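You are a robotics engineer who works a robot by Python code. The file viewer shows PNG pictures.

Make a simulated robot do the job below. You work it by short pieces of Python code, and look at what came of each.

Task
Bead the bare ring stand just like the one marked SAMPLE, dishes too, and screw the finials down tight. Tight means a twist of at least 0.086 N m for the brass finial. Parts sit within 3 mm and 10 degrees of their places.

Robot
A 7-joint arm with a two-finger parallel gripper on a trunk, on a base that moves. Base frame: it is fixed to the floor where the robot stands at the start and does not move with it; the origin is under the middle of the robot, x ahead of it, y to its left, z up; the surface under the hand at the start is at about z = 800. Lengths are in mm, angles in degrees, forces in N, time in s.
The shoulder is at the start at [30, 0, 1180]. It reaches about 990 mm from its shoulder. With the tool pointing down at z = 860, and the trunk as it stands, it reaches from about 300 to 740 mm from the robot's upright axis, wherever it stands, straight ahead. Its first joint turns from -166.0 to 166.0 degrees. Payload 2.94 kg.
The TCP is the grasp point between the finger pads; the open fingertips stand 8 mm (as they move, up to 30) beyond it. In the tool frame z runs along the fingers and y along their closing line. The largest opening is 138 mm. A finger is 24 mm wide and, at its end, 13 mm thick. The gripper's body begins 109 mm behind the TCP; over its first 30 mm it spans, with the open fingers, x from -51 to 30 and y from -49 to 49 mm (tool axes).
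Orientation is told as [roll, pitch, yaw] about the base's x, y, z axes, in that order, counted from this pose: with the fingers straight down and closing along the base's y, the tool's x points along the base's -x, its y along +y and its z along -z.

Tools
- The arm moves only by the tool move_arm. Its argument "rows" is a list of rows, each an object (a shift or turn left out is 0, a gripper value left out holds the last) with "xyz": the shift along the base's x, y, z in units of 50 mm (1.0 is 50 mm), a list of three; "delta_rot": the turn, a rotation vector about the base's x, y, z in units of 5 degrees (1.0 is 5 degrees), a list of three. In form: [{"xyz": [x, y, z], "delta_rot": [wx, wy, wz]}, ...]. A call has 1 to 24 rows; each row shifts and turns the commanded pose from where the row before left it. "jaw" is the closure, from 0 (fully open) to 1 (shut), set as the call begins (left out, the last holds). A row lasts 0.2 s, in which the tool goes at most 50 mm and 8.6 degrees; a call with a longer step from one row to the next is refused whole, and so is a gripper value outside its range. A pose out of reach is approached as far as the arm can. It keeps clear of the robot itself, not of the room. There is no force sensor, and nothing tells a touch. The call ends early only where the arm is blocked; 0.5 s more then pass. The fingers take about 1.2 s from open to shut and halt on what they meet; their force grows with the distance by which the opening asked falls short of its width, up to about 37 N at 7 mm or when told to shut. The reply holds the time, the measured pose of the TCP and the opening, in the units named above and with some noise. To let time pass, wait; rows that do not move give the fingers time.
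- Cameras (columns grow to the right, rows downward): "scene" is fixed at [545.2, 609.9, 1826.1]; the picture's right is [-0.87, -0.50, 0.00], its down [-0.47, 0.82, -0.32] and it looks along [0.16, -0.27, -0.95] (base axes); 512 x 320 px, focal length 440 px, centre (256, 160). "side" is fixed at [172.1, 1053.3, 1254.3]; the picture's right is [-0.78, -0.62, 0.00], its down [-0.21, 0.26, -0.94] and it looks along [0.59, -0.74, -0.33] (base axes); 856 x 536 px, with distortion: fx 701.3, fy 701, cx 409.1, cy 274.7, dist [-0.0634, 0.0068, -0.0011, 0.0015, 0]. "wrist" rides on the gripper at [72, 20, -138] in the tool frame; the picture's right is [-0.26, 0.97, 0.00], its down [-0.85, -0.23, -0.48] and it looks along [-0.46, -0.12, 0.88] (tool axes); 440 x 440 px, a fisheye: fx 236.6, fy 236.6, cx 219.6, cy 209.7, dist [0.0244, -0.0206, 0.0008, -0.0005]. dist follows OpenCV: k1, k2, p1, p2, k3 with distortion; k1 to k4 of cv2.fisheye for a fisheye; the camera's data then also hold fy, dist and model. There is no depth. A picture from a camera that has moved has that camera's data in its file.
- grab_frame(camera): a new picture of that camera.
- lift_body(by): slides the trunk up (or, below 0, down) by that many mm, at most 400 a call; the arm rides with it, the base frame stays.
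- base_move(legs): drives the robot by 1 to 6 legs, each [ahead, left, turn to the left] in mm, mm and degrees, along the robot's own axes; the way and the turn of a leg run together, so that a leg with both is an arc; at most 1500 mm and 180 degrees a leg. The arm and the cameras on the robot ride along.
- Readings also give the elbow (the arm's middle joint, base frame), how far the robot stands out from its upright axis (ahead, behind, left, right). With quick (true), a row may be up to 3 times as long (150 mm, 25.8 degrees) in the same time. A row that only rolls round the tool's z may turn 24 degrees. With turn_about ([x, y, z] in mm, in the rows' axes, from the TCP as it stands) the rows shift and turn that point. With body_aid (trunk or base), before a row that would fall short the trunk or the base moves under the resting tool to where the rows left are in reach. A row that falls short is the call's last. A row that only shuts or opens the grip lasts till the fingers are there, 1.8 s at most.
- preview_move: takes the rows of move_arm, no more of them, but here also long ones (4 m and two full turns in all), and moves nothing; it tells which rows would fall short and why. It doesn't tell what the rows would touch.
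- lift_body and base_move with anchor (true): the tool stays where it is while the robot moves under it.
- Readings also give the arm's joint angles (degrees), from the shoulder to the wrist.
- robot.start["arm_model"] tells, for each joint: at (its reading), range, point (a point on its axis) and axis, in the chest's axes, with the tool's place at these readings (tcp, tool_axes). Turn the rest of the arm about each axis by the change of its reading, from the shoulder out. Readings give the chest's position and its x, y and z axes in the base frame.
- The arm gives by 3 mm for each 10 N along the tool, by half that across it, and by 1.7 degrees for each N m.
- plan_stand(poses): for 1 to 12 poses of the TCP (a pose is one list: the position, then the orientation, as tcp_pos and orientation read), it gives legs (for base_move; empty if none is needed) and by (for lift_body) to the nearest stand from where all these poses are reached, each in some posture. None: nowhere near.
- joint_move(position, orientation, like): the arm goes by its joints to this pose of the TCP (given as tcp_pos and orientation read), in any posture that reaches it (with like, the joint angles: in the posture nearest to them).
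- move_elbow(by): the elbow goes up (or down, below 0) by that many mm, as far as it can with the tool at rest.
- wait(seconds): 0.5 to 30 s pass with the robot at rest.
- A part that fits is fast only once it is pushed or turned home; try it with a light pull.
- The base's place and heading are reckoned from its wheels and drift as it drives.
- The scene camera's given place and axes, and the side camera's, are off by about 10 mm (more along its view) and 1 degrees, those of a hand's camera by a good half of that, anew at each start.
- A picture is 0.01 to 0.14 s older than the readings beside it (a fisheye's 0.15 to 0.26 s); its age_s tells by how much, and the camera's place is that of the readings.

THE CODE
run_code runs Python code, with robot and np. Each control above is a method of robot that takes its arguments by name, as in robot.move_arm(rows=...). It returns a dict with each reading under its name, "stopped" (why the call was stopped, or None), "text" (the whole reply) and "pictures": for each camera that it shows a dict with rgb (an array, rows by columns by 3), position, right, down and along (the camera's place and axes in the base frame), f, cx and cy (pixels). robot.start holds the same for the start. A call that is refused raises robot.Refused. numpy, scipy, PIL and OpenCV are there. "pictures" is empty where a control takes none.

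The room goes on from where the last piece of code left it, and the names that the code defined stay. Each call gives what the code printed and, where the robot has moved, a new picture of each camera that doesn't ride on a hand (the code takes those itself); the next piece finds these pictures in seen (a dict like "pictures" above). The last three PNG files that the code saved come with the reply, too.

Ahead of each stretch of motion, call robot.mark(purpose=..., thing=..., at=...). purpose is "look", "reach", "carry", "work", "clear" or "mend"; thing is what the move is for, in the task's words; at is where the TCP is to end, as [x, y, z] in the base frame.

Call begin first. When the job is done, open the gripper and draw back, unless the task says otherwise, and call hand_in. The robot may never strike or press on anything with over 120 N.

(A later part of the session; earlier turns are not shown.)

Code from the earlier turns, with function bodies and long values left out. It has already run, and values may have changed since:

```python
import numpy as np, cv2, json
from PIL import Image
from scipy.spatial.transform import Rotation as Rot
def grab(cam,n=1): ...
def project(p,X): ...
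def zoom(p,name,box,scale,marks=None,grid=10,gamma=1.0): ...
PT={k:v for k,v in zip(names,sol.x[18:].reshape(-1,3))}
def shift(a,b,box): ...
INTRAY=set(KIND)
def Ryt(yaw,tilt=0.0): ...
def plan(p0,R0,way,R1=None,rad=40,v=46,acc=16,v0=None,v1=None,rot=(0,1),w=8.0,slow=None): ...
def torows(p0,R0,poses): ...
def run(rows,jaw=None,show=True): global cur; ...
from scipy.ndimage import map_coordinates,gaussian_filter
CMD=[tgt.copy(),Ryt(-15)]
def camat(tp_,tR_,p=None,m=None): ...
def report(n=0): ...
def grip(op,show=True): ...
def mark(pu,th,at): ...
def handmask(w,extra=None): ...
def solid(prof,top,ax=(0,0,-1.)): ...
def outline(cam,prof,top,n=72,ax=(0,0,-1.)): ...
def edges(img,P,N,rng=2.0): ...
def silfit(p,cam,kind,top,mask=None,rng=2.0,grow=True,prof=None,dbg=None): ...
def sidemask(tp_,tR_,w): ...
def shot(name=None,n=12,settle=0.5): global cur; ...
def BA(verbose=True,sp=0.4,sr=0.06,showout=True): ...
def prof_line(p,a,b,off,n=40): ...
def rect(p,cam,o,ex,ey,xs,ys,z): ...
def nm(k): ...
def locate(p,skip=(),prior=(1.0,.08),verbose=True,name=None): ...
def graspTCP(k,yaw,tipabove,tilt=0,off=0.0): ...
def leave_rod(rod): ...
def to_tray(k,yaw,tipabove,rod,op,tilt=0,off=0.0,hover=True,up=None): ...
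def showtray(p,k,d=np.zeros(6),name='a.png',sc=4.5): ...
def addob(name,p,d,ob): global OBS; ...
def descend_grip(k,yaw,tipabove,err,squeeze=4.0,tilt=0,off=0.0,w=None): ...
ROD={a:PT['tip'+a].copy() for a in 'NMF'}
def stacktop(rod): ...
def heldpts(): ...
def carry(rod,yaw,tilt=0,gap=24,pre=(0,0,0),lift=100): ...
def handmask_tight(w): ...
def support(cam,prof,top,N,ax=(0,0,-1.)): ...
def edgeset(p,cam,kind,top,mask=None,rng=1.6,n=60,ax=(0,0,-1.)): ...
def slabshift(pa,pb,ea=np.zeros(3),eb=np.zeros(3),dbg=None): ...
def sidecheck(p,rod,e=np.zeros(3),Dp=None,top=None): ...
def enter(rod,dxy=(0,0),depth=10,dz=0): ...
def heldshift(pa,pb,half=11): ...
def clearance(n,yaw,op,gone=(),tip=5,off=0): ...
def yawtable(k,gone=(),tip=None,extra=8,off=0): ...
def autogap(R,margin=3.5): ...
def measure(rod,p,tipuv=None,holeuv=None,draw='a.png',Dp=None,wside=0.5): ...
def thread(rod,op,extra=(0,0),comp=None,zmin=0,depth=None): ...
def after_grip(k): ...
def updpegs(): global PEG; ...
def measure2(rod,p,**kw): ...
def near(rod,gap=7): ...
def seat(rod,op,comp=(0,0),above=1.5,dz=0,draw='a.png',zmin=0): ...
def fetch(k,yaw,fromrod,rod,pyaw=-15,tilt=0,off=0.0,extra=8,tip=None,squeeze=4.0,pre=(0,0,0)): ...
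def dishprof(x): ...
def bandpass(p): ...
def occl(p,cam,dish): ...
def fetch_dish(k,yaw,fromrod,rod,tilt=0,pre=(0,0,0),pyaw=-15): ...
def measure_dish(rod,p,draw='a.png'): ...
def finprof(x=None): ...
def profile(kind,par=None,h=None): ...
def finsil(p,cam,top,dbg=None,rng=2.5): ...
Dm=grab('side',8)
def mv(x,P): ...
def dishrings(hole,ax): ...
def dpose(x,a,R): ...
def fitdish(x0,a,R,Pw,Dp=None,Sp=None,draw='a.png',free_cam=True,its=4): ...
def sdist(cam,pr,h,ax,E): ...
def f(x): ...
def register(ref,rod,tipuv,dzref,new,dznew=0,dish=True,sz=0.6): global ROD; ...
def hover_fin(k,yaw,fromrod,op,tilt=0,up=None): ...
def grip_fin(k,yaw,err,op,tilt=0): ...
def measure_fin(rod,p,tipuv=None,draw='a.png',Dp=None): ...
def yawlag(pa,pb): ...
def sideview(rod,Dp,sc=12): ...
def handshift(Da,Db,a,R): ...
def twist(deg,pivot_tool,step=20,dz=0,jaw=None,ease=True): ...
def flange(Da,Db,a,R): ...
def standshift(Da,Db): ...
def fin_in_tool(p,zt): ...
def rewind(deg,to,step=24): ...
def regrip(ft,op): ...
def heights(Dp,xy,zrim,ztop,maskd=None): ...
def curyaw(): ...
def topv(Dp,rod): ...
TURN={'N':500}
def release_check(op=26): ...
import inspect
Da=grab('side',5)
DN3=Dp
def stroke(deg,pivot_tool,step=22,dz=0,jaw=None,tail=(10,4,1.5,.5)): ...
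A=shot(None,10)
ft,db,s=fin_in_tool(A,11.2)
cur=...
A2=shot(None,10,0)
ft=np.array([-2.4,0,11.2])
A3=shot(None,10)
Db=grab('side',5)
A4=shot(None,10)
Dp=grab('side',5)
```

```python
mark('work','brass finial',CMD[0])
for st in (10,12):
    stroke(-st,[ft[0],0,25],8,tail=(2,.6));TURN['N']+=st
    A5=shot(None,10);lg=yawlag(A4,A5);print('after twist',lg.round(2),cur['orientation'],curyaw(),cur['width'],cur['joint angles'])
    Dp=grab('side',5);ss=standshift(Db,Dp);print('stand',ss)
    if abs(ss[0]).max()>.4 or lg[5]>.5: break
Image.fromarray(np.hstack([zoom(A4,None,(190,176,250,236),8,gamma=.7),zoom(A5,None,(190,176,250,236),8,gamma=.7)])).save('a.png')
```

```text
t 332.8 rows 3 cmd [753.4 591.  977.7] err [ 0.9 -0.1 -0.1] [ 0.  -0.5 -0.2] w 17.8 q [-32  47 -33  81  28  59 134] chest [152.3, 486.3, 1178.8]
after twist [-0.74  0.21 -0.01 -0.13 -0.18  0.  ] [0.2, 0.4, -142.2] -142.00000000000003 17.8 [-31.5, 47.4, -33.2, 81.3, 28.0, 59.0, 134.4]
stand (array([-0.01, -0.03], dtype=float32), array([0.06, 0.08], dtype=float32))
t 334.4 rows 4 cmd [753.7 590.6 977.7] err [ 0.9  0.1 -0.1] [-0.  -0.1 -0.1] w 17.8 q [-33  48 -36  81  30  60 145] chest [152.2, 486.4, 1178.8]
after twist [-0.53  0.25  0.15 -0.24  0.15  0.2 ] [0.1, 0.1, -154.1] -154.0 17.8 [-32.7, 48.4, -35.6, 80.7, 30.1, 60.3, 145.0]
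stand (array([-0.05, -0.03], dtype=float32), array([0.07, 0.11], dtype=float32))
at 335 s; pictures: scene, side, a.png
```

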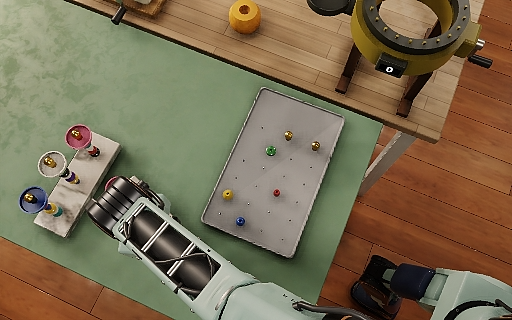

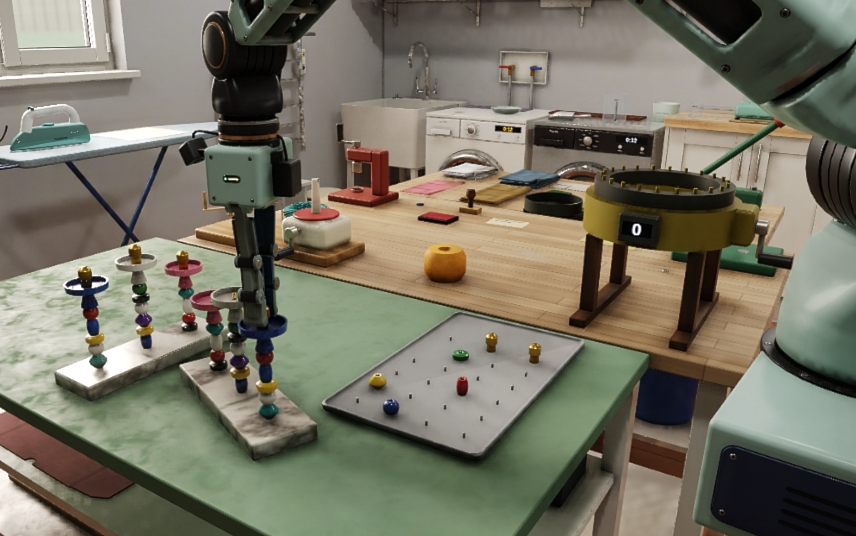

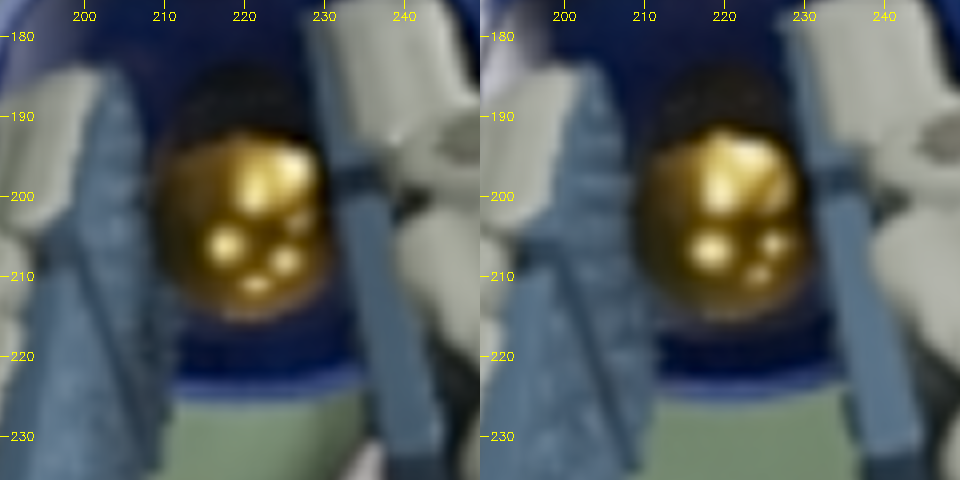

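```python
mark('work','brass finial',[753,591,977.8])
grip(26,show=False);B5=shot(None,10,0.5);print('spring',yawlag(A5,B5).round(2),cur['orientation'])
rewind(312,np.array([753.0,591.0,977.8]))
B=shot(None,10,0.6);Dp=grab('side',8);print('topv',topv(Dp,'N'),'stand',standshift(Da,Dp))
print('finial shift px',shift(DN3['rgb'],Dp['rgb'],(253,299,269,313)))
ft,db,s=fin_in_tool(B,11.2);print('fin in tool',ft.round(2),s[1],cur['width'],cur['orientation'])
Image.fromarray(np.hstack([zoom(B,None,(197,182,243,228),11,gamma=.8,marks=db)[:504],sideview('N',Dp)[:504]])).save('a.png')
```

```text
spring [-1.23 -0.47 -0.23 -0.01  0.03 -0.03] [0.1, 0.1, -154.1]
t 339.2 rows 14 cmd [753.  591.  977.8] err [-0.7 -0.5  0.4] [0.  0.1 0.3] w 25.8 q [  10   48   33   81  -28   60 -130] chest [151.5, 485.3, 1179.4]
topv 21.51 stand (array([0.05, 0.05], dtype=float32), array([0.09, 0.05], dtype=float32))
finial shift px [0.19 0.49]
fin in tool [ 0.24 -0.27 11.2 ] 0.25754150672831483 25.8 [-0.1, -0.1, 158.0]
at 340 s; pictures: scene, side, a.png
```

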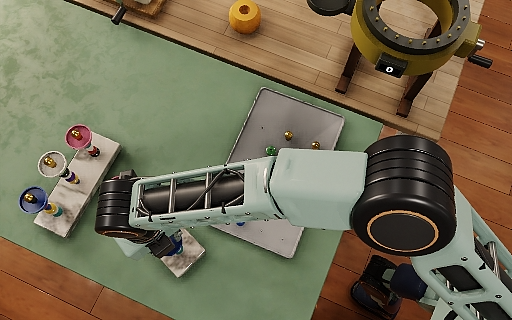

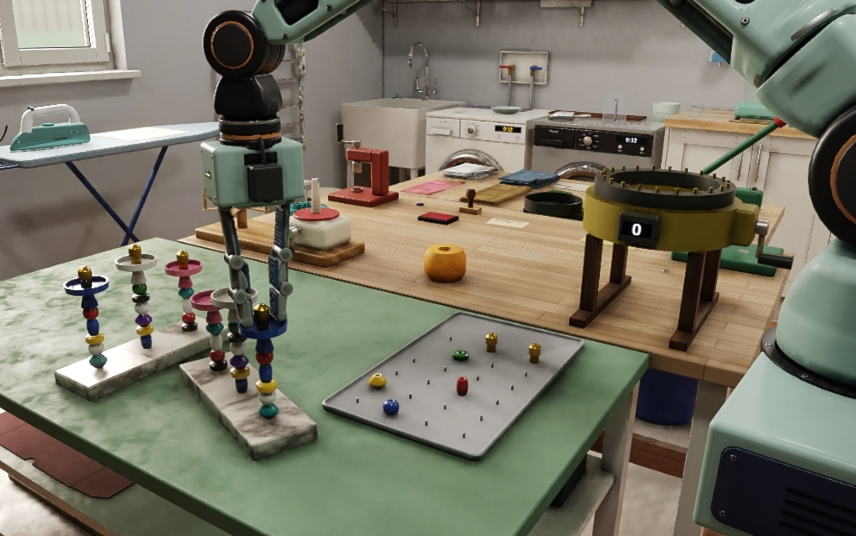

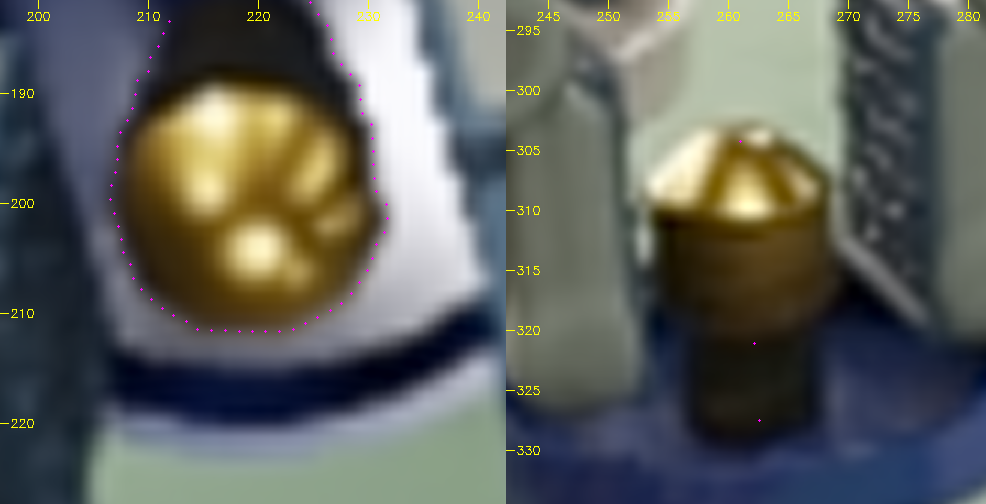

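```python
DN4=Dp
Dq=grab('side',20)
Image.fromarray(np.hstack([zoom(Dq,None,(236,298,290,346),10,gamma=.55,grid=5),zoom(Dq,None,(60,258,114,306),10,gamma=.55,grid=5)])).save('a.png')
zoom(B,'b.png',(170,140,270,240),8,gamma=.5,grid=10)
print(profile('fin'));print(profile('dish'))
```

```text
[[ 2.8  0. ]
 [ 8.4  5.3]
 [ 8.4 15.8]
 [ 6.6 28.8]]
Traceback (most recent call last):
  File "code92", line 5, in <module>
    print(profile('fin'));print(profile('dish'))
                                ~~~~~~~^^^^^^^^
  File "code58", line 10, in profile
    def profile(kind,par=None,h=None): return finprof() if kind=='fin' else _profile(kind,par,h)
                                                                            ~~~~~~~~^^^^^^^^^^^^
  File "code33", line 4, in profile
    R,r,e=SHAPE[kind] if par is None else par;h=HT[kind] if h is None else h
          ~~~~~^^^^^^
KeyError: 'dish'
at 340 s; pictures: a.png, b.png
```

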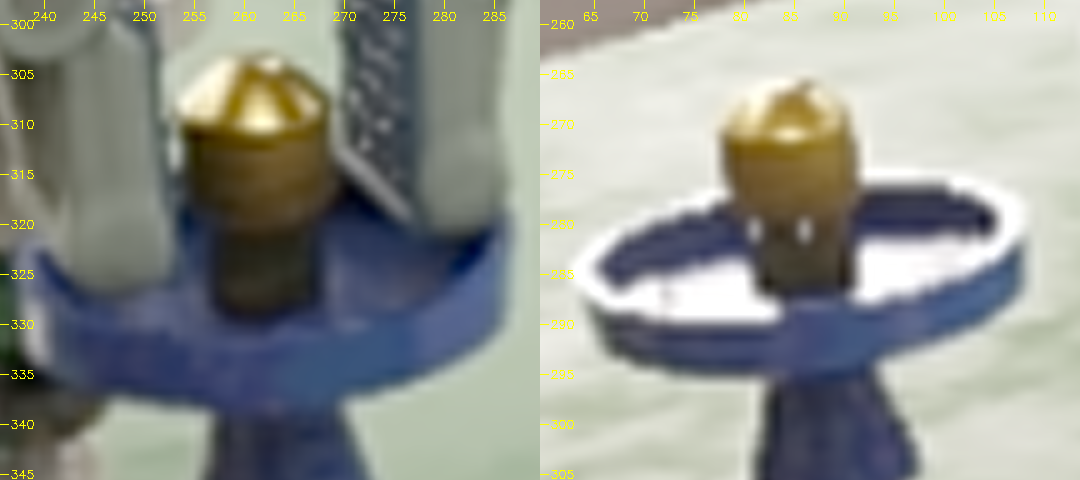

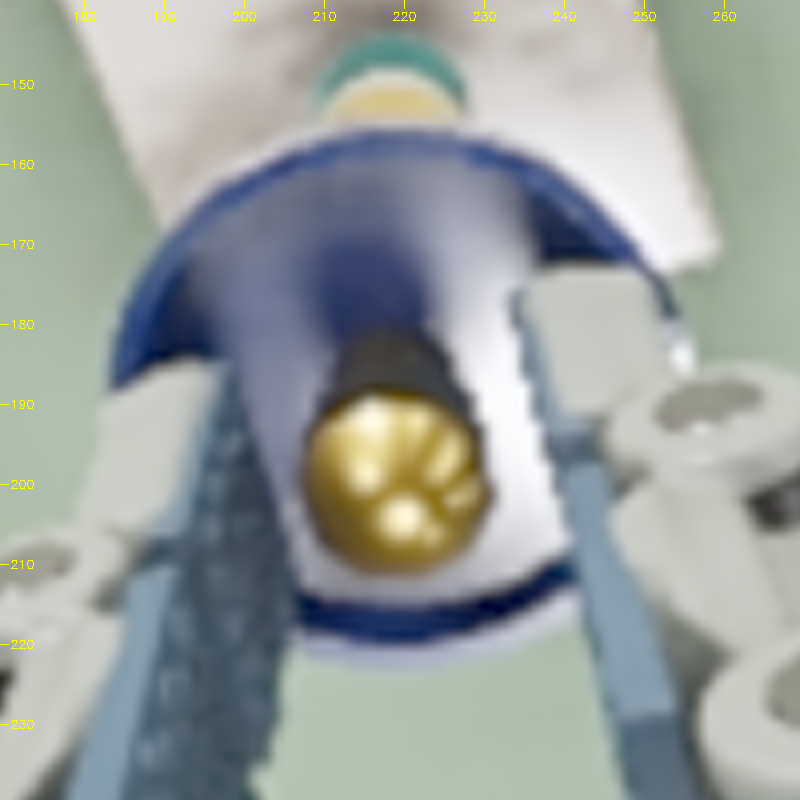

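```python
mark('work','brass finial',CMD[0]);regrip(ft,16.2)
A=shot(None,10);D1=grab('side',10);ft,db,s=fin_in_tool(A,11.2);print('fin in tool',ft.round(2),s[1],cur['width'],'topv',topv(D1,'N'))
stroke(-180,[ft[0],0,25],22,dz=-0.2);TURN['N']+=180
A2=shot(None,10);Dp=grab('side',10);print('stand',standshift(D1,Dp),'topv',topv(Dp,'N'),'shift',shift(D1['rgb'],Dp['rgb'],(256,299,266,313)),cur['orientation'],curyaw(),cur['width'])
Image.fromarray(np.vstack([np.hstack([zoom(a,None,(197,182,243,228),11,gamma=.8)[:504],sideview('N',d)[:504]]) for a,d in((A,D1),(A2,Dp))])).save('a.png')
```

```text
t 340.7 rows 3 cmd [753.3 591.2 977.8] err [-1.  -0.7  0.1] [ 0.1  0.1 -0. ] w 17.8 q [  10   48   33   81  -28   60 -130] chest [151.4, 485.5, 1179.4]
fin in tool [ 0.18 -0.09 11.2 ] 0.18295378702925075 17.8 topv 21.76
t 343.9 rows 12 cmd [753.7 591.  977.6] err [-0.3 -2.   0.4] [-0.4 -0.  -0.3] w 17.8 q [-16  44  -8  81   6  56  29] chest [151.7, 485.4, 1179.4]
stand (array([-0.01, -0.01], dtype=float32), array([-0.01,  0.  ], dtype=float32)) topv 21.39 shift [0.04 0.33] [-0.4, -0.1, -22.1] -22.000000000000064 17.8
at 344 s; pictures: scene, side, a.png
```

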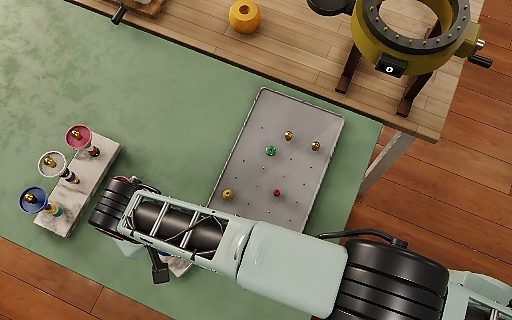

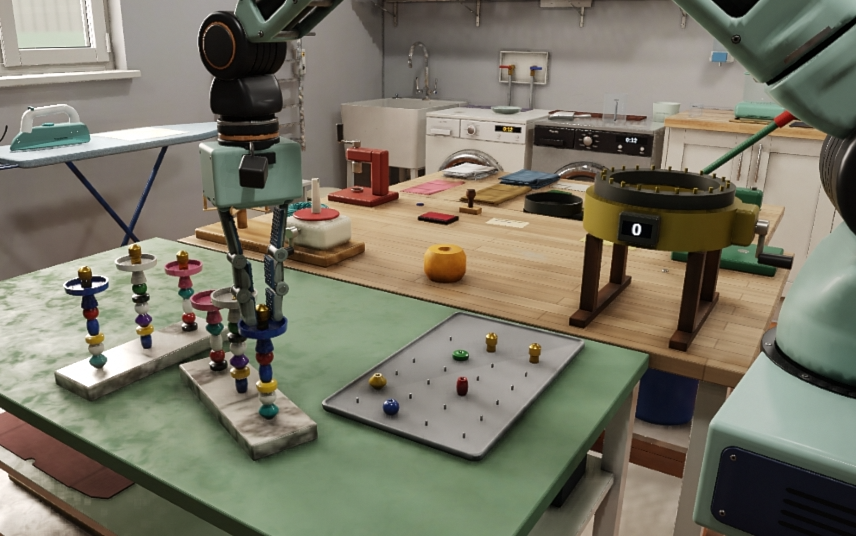

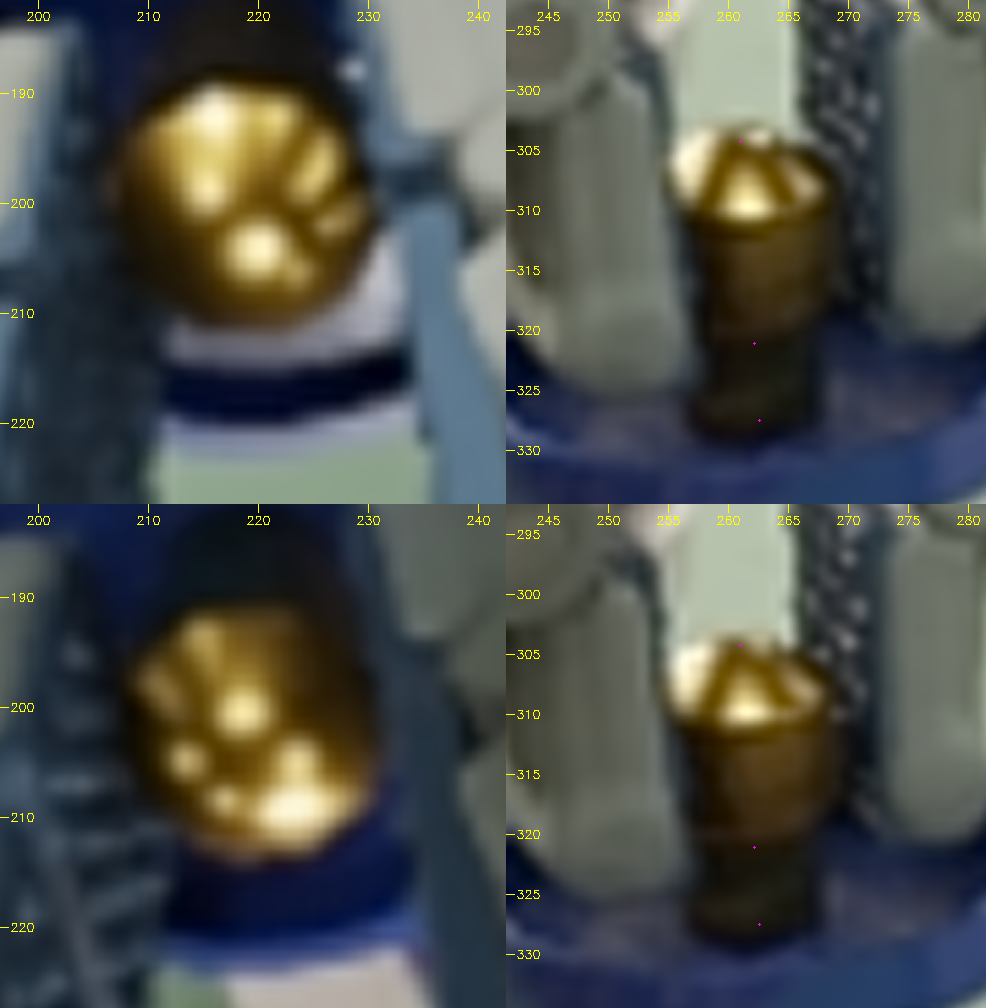

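```python
D2=Dp
mark('work','brass finial',CMD[0])
stroke(-132,[-0.8,0,25],22,dz=-0.2);TURN['N']+=132
A3=shot(None,10);print(cur['orientation'],curyaw(),cur['width'])
Dp=grab('side',10);print('stand',standshift(D1,Dp))
Image.fromarray(np.hstack([zoom(a,None,(197,182,243,228),11,gamma=.6) for a in (A2,A3)])).save('a.png')
```

```text
t 346.5 rows 10 cmd [755.1 591.1 977.4] err [-0.3 -1.1  1.6] [ 0.3 -0.1  0.5] w 17.8 q [-32  48 -36  80  30  61 144] chest [151.5, 485.4, 1179.4]
[-0.2, 0.2, -153.5] -154.00000000000006 17.8
stand (array([ 0.01, -0.01], dtype=float32), array([0.2 , 0.19], dtype=float32))
at 347 s; pictures: scene, side, a.png
```

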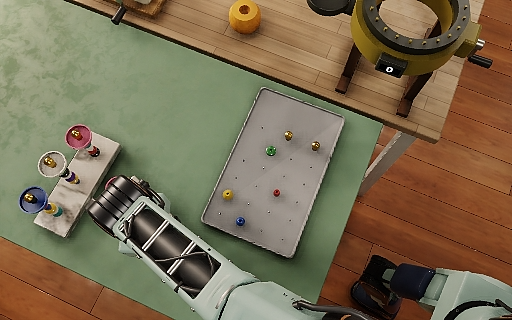

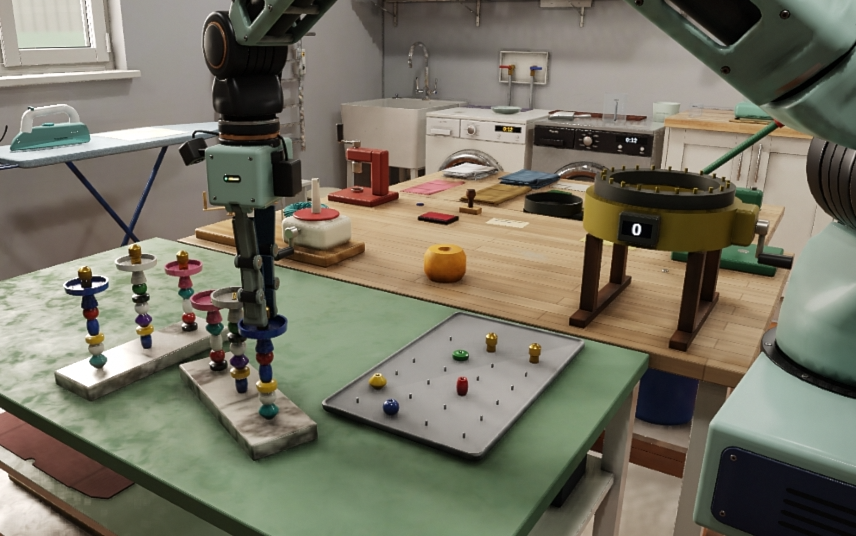

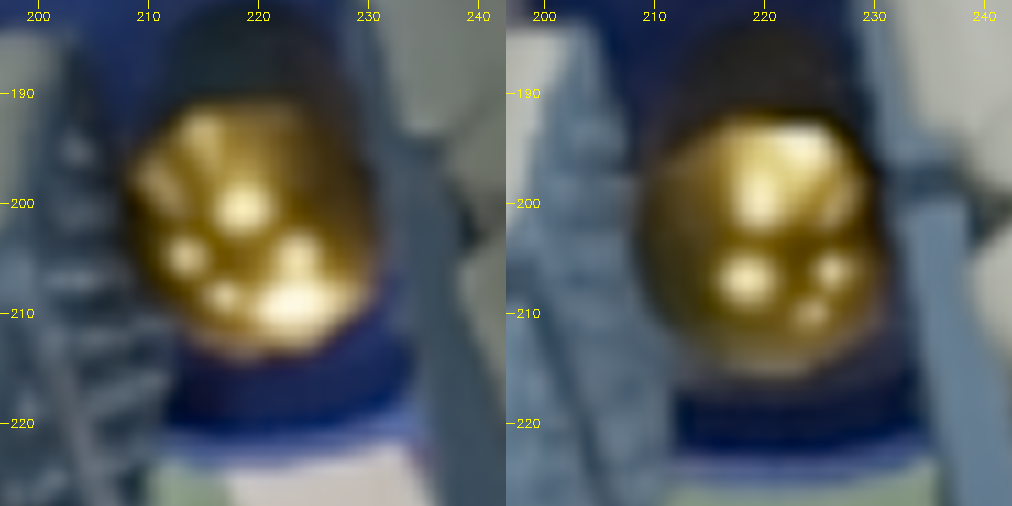

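```python
ft=np.array([-2.4,0,11.2])
mark('work','brass finial',CMD[0]);grip(13.0)
A4=shot(None,10);print('after firm grip',yawlag(A3,A4).round(2),cur['orientation'],cur['width'])
Db=grab('side',5)
stroke(-5,[ft[0],0,25],3,tail=(1,.5));TURN['N']+=5
A5=shot(None,10);print('after twist',yawlag(A4,A5).round(2),cur['orientation'],curyaw(),cur['width'],cur['joint angles'])
Dp=grab('side',5);print('stand',standshift(Db,Dp))
Image.fromarray(np.hstack([zoom(a,None,(197,182,243,228),11,gamma=.6) for a in (A4,A5)])).save('a.png')
```

```text
t 347.6 rows 1 cmd [755.1 591.1 977.4] err [-0.3 -1.1  1.6] [ 0.3 -0.1  0.5] w 17.8 q [-32  48 -36  80  30  61 144] chest [151.4, 485.5, 1179.4]
after firm grip [-0.01  0.02 -0.05 -0.   -0.    0.  ] [-0.2, 0.2, -153.5] 17.8
t 349.3 rows 4 cmd [755.2 590.9 977.4] err [-0.3 -1.   1.6] [ 0.2 -0.2  0.4] w 17.8 q [-33  49 -37  80  31  61 149] chest [151.4, 485.4, 1179.4]
after twist [-0.3  -0.34 -0.66 -0.09 -0.02 -0.13] [-0.2, 0.3, -158.8] -159.00000000000006 17.8 [-33.1, 48.8, -36.7, 80.5, 31.3, 60.8, 149.0]
stand (array([0.01, 0.02], dtype=float32), array([-0.05,  0.01], dtype=float32))
at 350 s; pictures: scene, side, a.png
```

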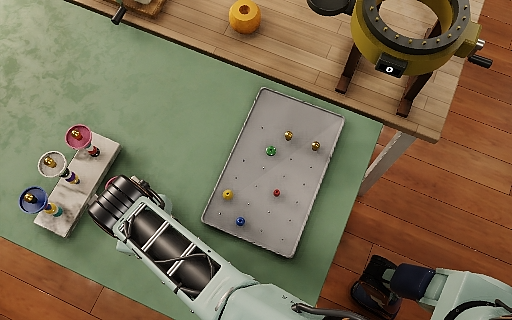

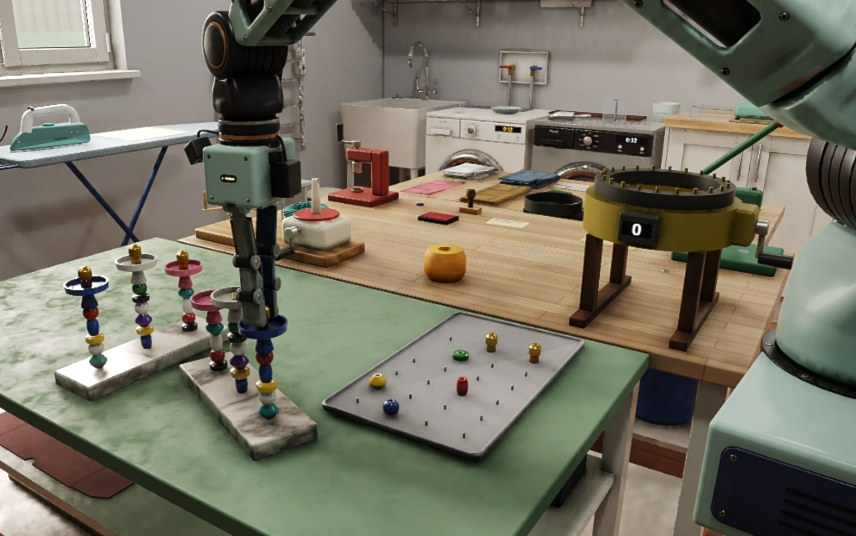

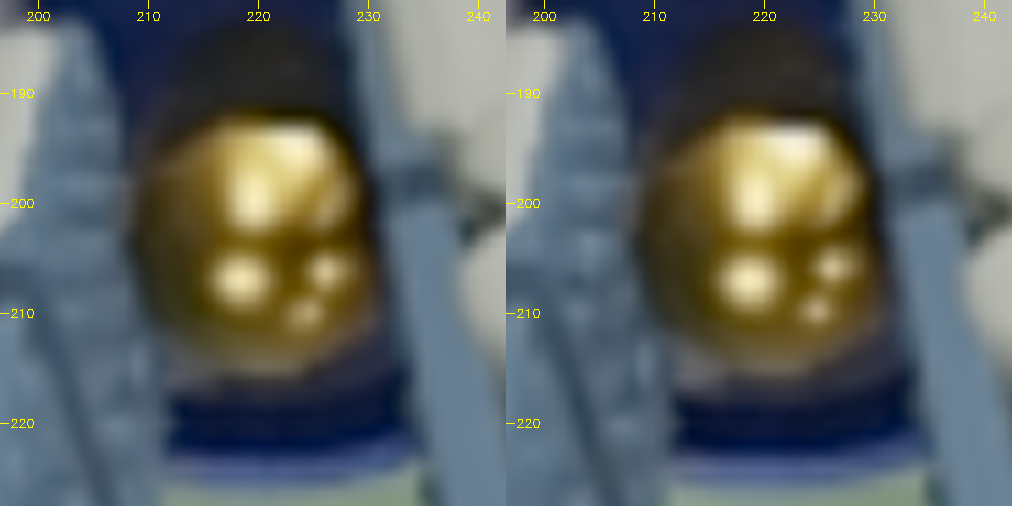

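```python
mark('work','brass finial',[753.2,591,977.4])
grip(26,show=False);B5=shot(None,10,0.5);print('spring',yawlag(A5,B5).round(2),cur['orientation'])
rewind(317,np.array([753.2,591.1,977.4]))
B=shot(None,10,0.6);Dp=grab('side',10);print('topv',topv(Dp,'N'),'stand',standshift(Da,Dp))
print('finial shift px',shift(DN4['rgb'],Dp['rgb'],(253,299,269,313)),shift(D2['rgb'],Dp['rgb'],(256,299,266,313)),shift(D1['rgb'],Dp['rgb'],(256,299,266,313)))
print('dish shift px',shift(DN3['rgb'],Dp['rgb'],(244,331,282,346)))
ft,db,s=fin_in_tool(B,11.2);print('fin in tool',ft.round(2),s[1],cur['width'],cur['orientation'])
Image.fromarray(np.hstack([zoom(B,None,(197,182,243,228),11,gamma=.8,marks=db)[:504],sideview('N',Dp)[:504]])).save('a.png')
```

```text
spring [ 0.03 -0.02 -0.04  0.    0.   -0.03] [-0.2, 0.3, -158.8]
t 354.4 rows 15 cmd [753.2 591.1 977.4] err [-0.9 -0.6  0.8] [ 0.1 -0.1  0.2] w 25.6 q [  10   48   33   81  -28   59 -130] chest [151.4, 485.3, 1181.3]
topv 21.39 stand (array([0.03, 0.05], dtype=float32), array([0.09, 0.08], dtype=float32))
finial shift px [-0.05  0.42] [0.16 0.24] [0.16 0.51]
dish shift px [0.15 0.12]
fin in tool [ 0.41  0.55 11.2 ] 0.23740576401581648 25.6 [-0.1, 0.1, 158.0]
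at 355 s; pictures: scene, side, a.png
```

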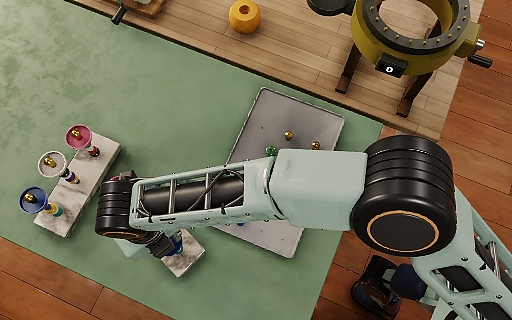

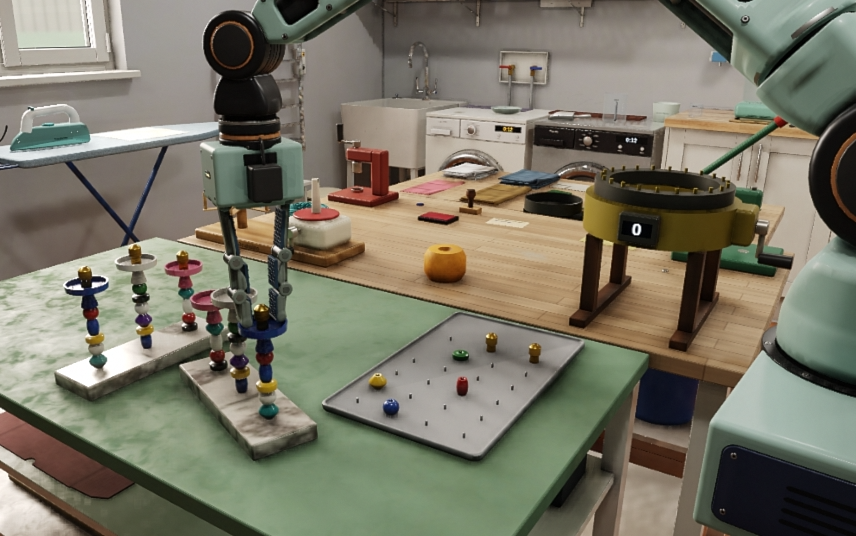

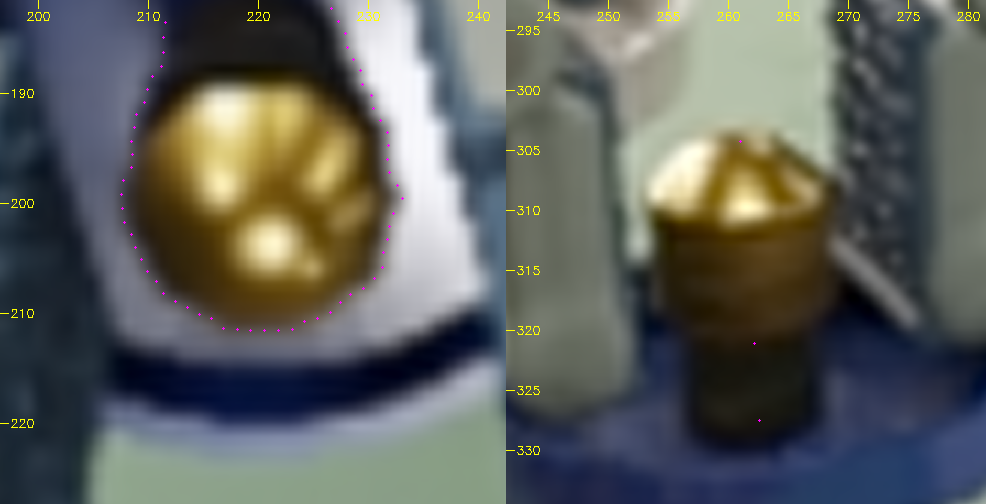

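```python
DN5=Dp
mark('work','brass finial',CMD[0]);regrip(ft+[.5,0,0],16.0)
A=shot(None,10);D1=grab('side',10);ft,db,s=fin_in_tool(A,11.2);print('fin in tool',ft.round(2),s[1],cur['width'],'topv',topv(D1,'N'))
stroke(-180,[ft[0],0,25],22,dz=-0.2);TURN['N']+=180
A2=shot(None,10);Dp=grab('side',10);print('stand',standshift(D1,Dp),'topv',topv(Dp,'N'),'shift',shift(D1['rgb'],Dp['rgb'],(256,299,266,313)),shift(D2['rgb'],Dp['rgb'],(256,299,266,313)),cur['orientation'],curyaw(),cur['width'])
Image.fromarray(np.vstack([np.hstack([zoom(a,None,(197,182,243,228),11,gamma=.8)[:504],sideview('N',d)[:504]]) for a,d in((A,D1),(A2,Dp))])).save('a.png')
```

```text
t 355.6 rows 3 cmd [753.8 590.2 977.4] err [-2.3  0.1  1. ] [ 0.1 -0.1  0. ] w 17.9 q [  10   48   33   81  -28   59 -130] chest [151.3, 485.3, 1181.3]
fin in tool [-0.14 -0.36 11.2 ] 0.32283723208169 17.9 topv 21.39
t 358.8 rows 12 cmd [753.6 590.3 977.2] err [-2.6  0.3  1. ] [-0.1  0.1  0.1] w 17.9 q [-15  44  -7  81   6  56  28] chest [151.4, 485.3, 1181.3]
stand (array([ 0.  , -0.01], dtype=float32), array([ 0.03, -0.01], dtype=float32)) topv 21.39 shift [-0.02 -0.05] [-0.   -0.02] [-0.1, 0.1, -22.1] -22.000000000000053 17.9
at 359 s; pictures: scene, side, a.png
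```

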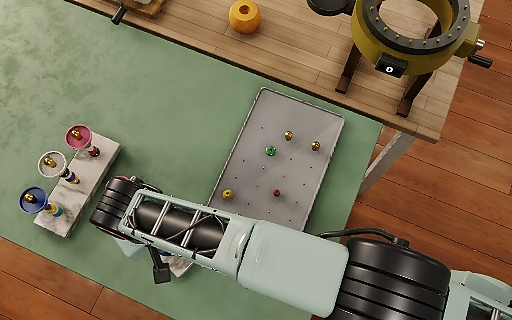

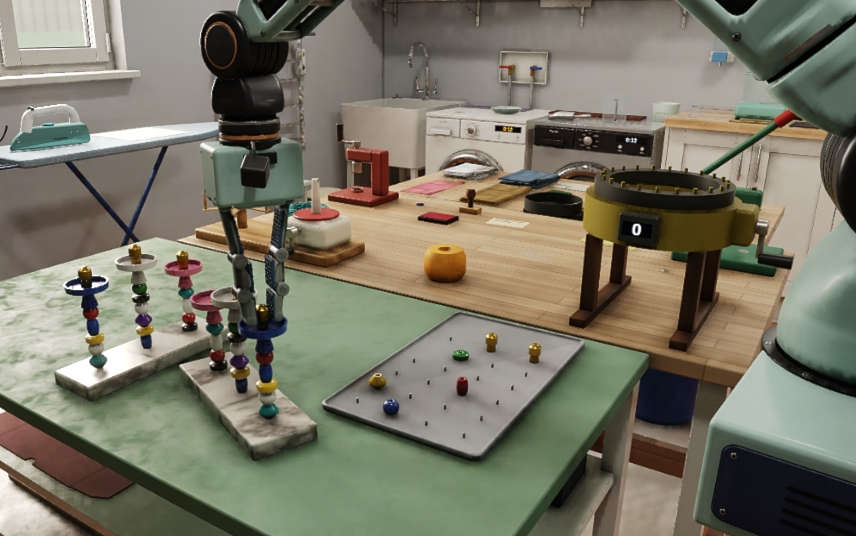

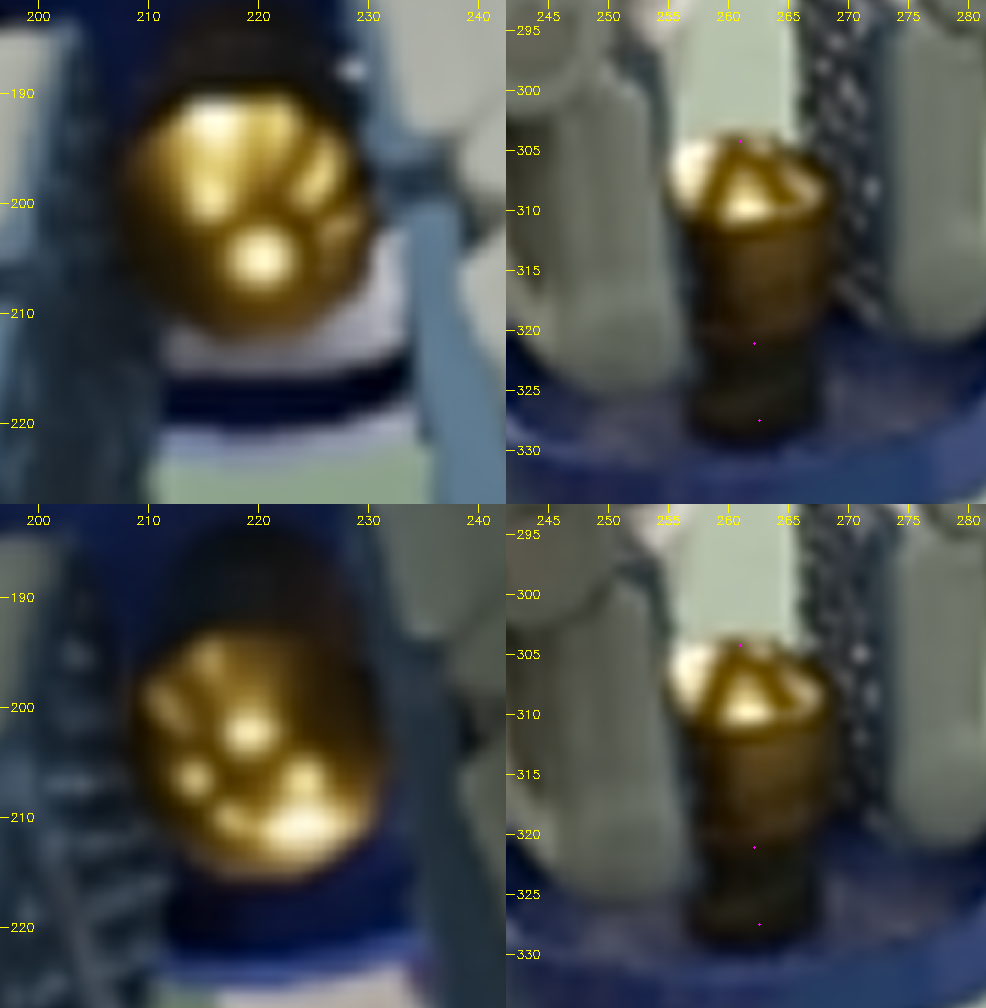

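```python
ft=np.array([-1.6,0,11.2])
mark('work','brass finial',CMD[0]);grip(12.5)
As=[shot(None,16)];Ds=[grab('side',16)];print('after firm grip',yawlag(A2,As[0]).round(2),cur['orientation'],cur['width'])
for st in (6,10):
    stroke(-st,[ft[0],0,25],5,tail=(1.5,.5));TURN['N']+=st
    As.append(shot(None,16));Ds.append(grab('side',16));lg=yawlag(As[0],As[-1]);ss=standshift(Ds[0],Ds[-1])
    print('after twist',lg.round(2),cur['orientation'],round(curyaw(),1),cur['width'],'stand',ss)
    if abs(ss[0]).max()>.4: break
Image.fromarray(np.vstack([np.hstack([zoom(a,None,(204,187,236,219),14,gamma=.7,grid=0) for a in As]),np.hstack([zoom(d,None,(250,299,272,317),20,gamma=.8,grid=0)[:,:448] if False else np.pad(zoom(d,None,(250,299,272,317),20,gamma=.8,grid=0),((0,0),(0,8),(0,0))) for d in Ds])])).save('a.png')
```

```text
t 359.9 rows 1 cmd [753.6 590.3 977.2] err [-2.6  0.3  0.9] [-0.1  0.1 -0.1] w 17.9 q [-15  44  -7  81   6  56  28] chest [151.3, 485.3, 1181.3]
after firm grip [-0.02 -0.01 -0.06  0.    0.    0.01] [-0.1, 0.1, -22.1] 17.9
t 361.3 rows 3 cmd [753.7 590.5 977.2] err [-2.6  0.1  0.9] [ 0.1 -0.   0.2] w 17.9 q [-16  44  -8  81   7  56  33] chest [151.4, 485.3, 1181.3]
after twist [ 0.01  0.29  0.62  0.14 -0.01  0.21] [0.1, 0.0, -27.9] -28.0 17.9 stand (array([-0.02,  0.02], dtype=float32), array([ 0.02, -0.01], dtype=float32))
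t 363.0 rows 5 cmd [753.8 590.7 977.2] err [-2.6 -0.   0.9] [0.1 0.2 0.3] w 17.7 q [-18  44 -11  81   9  56  42] chest [151.4, 485.3, 1181.3]
after twist [-1.17  0.25 -0.39  0.14 -0.31  0.42] [0.0, 0.2, -37.8] -38.0 17.7 stand (array([-0.01,  0.01], dtype=float32), array([-0.02,  0.02], dtype=float32))
at 364 s; pictures: scene, side, a.png
```

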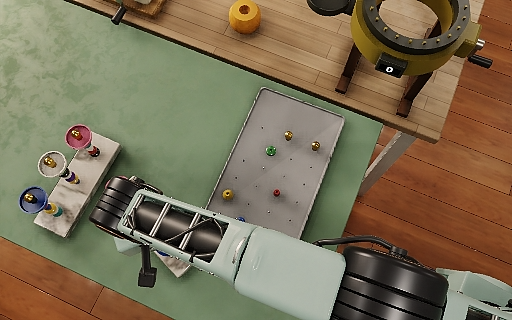

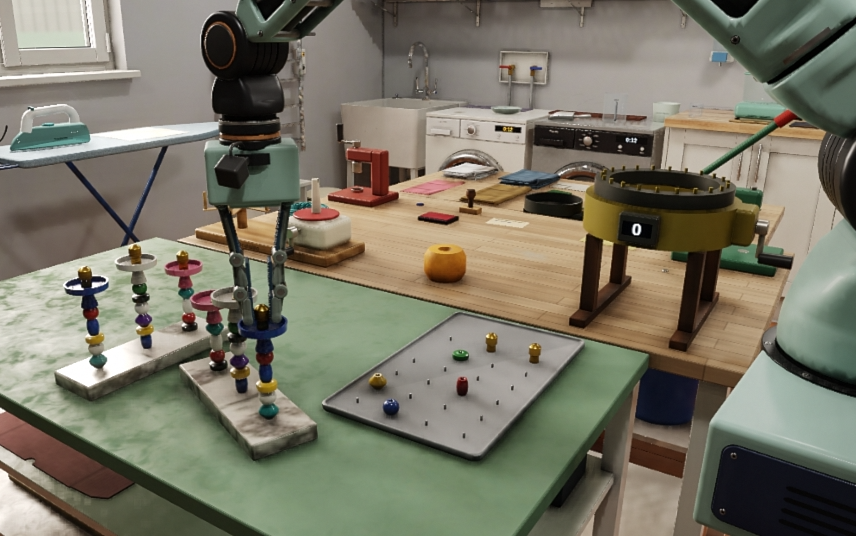

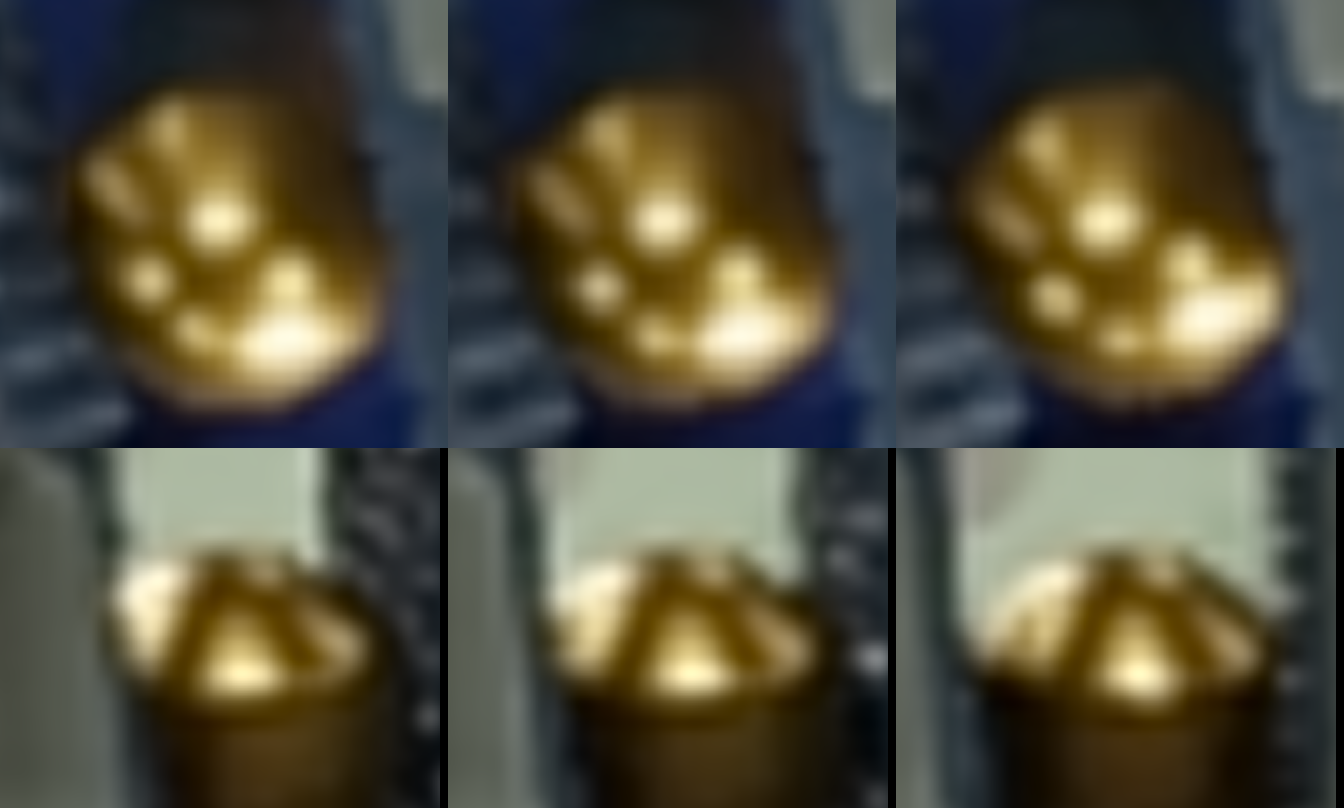

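```python
mark('clear','brass finial',CMD[0])
grip(26,show=False);B5=shot(None,16,0.5);print('spring',yawlag(As[-1],B5).round(2),cur['orientation'],cur['joint angles'])
Dp=grab('side',10);print('topv',topv(Dp,'N'),standshift(Dm,Dp));DNend=Dp
print(PT['fin2'],PT['fin3'],INTRAY, ROD)
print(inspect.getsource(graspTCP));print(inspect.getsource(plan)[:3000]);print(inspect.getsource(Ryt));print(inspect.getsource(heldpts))
```

```text
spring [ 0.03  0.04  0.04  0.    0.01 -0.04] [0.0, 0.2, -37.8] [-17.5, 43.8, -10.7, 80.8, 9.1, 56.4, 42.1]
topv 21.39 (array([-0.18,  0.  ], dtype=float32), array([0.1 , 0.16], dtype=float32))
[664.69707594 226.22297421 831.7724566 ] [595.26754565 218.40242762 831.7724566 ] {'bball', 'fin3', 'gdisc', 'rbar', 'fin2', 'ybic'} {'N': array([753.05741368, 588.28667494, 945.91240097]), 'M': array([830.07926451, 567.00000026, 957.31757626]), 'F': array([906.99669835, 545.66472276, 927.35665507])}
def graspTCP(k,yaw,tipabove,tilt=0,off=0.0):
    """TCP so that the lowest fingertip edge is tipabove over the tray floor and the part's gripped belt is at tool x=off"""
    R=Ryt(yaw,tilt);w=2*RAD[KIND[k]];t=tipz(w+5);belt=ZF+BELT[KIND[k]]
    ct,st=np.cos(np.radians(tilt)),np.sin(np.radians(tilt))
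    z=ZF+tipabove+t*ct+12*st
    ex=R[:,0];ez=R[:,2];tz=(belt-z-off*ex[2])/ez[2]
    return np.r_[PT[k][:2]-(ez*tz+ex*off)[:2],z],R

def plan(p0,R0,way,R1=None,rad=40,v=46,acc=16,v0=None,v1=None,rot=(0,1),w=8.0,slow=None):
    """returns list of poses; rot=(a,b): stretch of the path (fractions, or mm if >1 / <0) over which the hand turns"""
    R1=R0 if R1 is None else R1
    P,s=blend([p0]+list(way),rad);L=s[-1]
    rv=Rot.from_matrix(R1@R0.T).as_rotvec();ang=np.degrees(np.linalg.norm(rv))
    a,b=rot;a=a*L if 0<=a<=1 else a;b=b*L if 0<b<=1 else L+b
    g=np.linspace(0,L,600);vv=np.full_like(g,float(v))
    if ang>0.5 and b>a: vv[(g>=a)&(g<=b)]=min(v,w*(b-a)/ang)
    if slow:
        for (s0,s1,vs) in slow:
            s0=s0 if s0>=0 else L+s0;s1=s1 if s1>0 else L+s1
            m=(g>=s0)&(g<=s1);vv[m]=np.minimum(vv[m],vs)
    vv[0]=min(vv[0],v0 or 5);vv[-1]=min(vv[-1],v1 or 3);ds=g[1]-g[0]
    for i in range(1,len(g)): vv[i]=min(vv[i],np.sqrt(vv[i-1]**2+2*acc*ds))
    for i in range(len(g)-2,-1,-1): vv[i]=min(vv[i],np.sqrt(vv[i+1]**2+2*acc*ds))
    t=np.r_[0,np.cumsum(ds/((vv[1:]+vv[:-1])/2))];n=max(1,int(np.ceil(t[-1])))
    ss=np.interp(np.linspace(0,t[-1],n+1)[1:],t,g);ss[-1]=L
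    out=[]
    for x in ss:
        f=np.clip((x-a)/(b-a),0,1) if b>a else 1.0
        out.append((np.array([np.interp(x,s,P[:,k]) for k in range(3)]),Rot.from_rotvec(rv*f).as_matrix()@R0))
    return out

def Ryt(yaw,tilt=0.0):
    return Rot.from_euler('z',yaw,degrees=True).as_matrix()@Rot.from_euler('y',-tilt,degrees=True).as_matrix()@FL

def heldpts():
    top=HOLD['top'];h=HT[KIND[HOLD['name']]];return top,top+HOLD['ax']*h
at 365 s; pictures: scene, side
```

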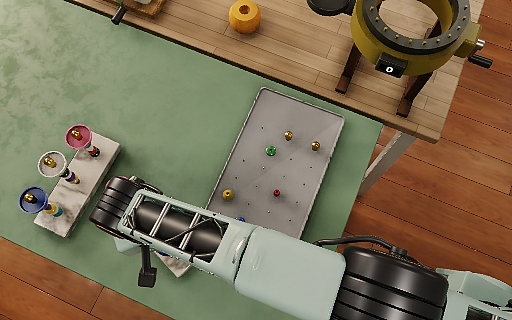

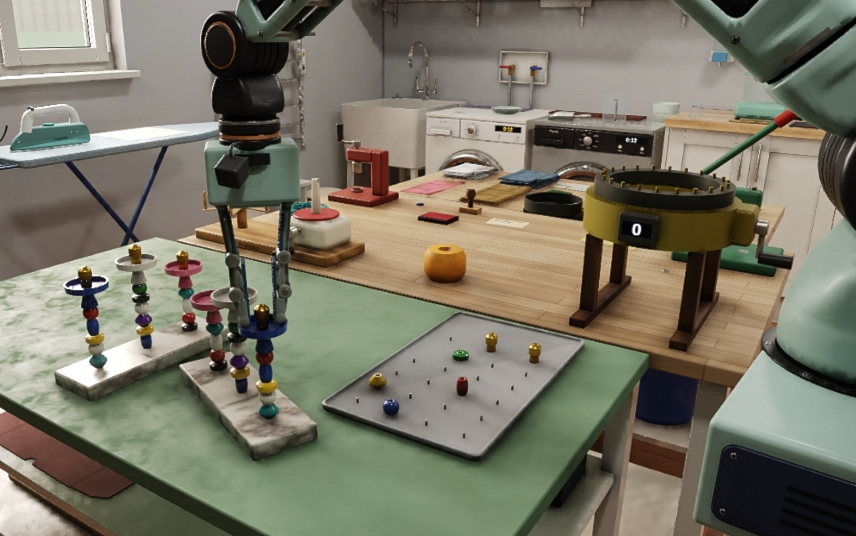

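```python
def rect(p,ctr_tool,half=13,n=390):
    """top view of the knob, in world-aligned axes, on the plane through ctr"""
    R=p['cmd'][1];cam=camat(np.zeros(3),R);c=R@np.array(ctr_tool);g=np.linspace(-half,half,n);X,Y=np.meshgrid(g,-g)
    P=np.c_[X.ravel()+c[0],Y.ravel()+c[1],np.full(X.size,c[2])];u=project(cam,P)
    return np.stack([map_coordinates(p['rgb'][:,:,k].astype(float),[u[:,1],u[:,0]],order=3).reshape(n,n) for k in range(3)],2).clip(0,255)
ims=[rect(a,[-1.6,0,17]) for a in As+[B5]]
def yel(im): 
    y=(im[:,:,0]-im[:,:,2]*.6)/(im[:,:,0]+im[:,:,2]+30);return np.repeat(((y+.3)*255).clip(0,255)[:,:,None],3,2)
Image.fromarray(np.vstack([np.hstack([255*(i/255)**.55 for i in ims]),np.hstack([yel(i) for i in ims])]).astype(np.uint8)).save('a.png')
Image.fromarray(np.hstack([zoom(d,None,(251,300,271,316),18,gamma=1.3,grid=0) for d in [D2]+Ds+[DNend]])).save('b.png')
```

```text
at 365 s; pictures: a.png, b.png
```

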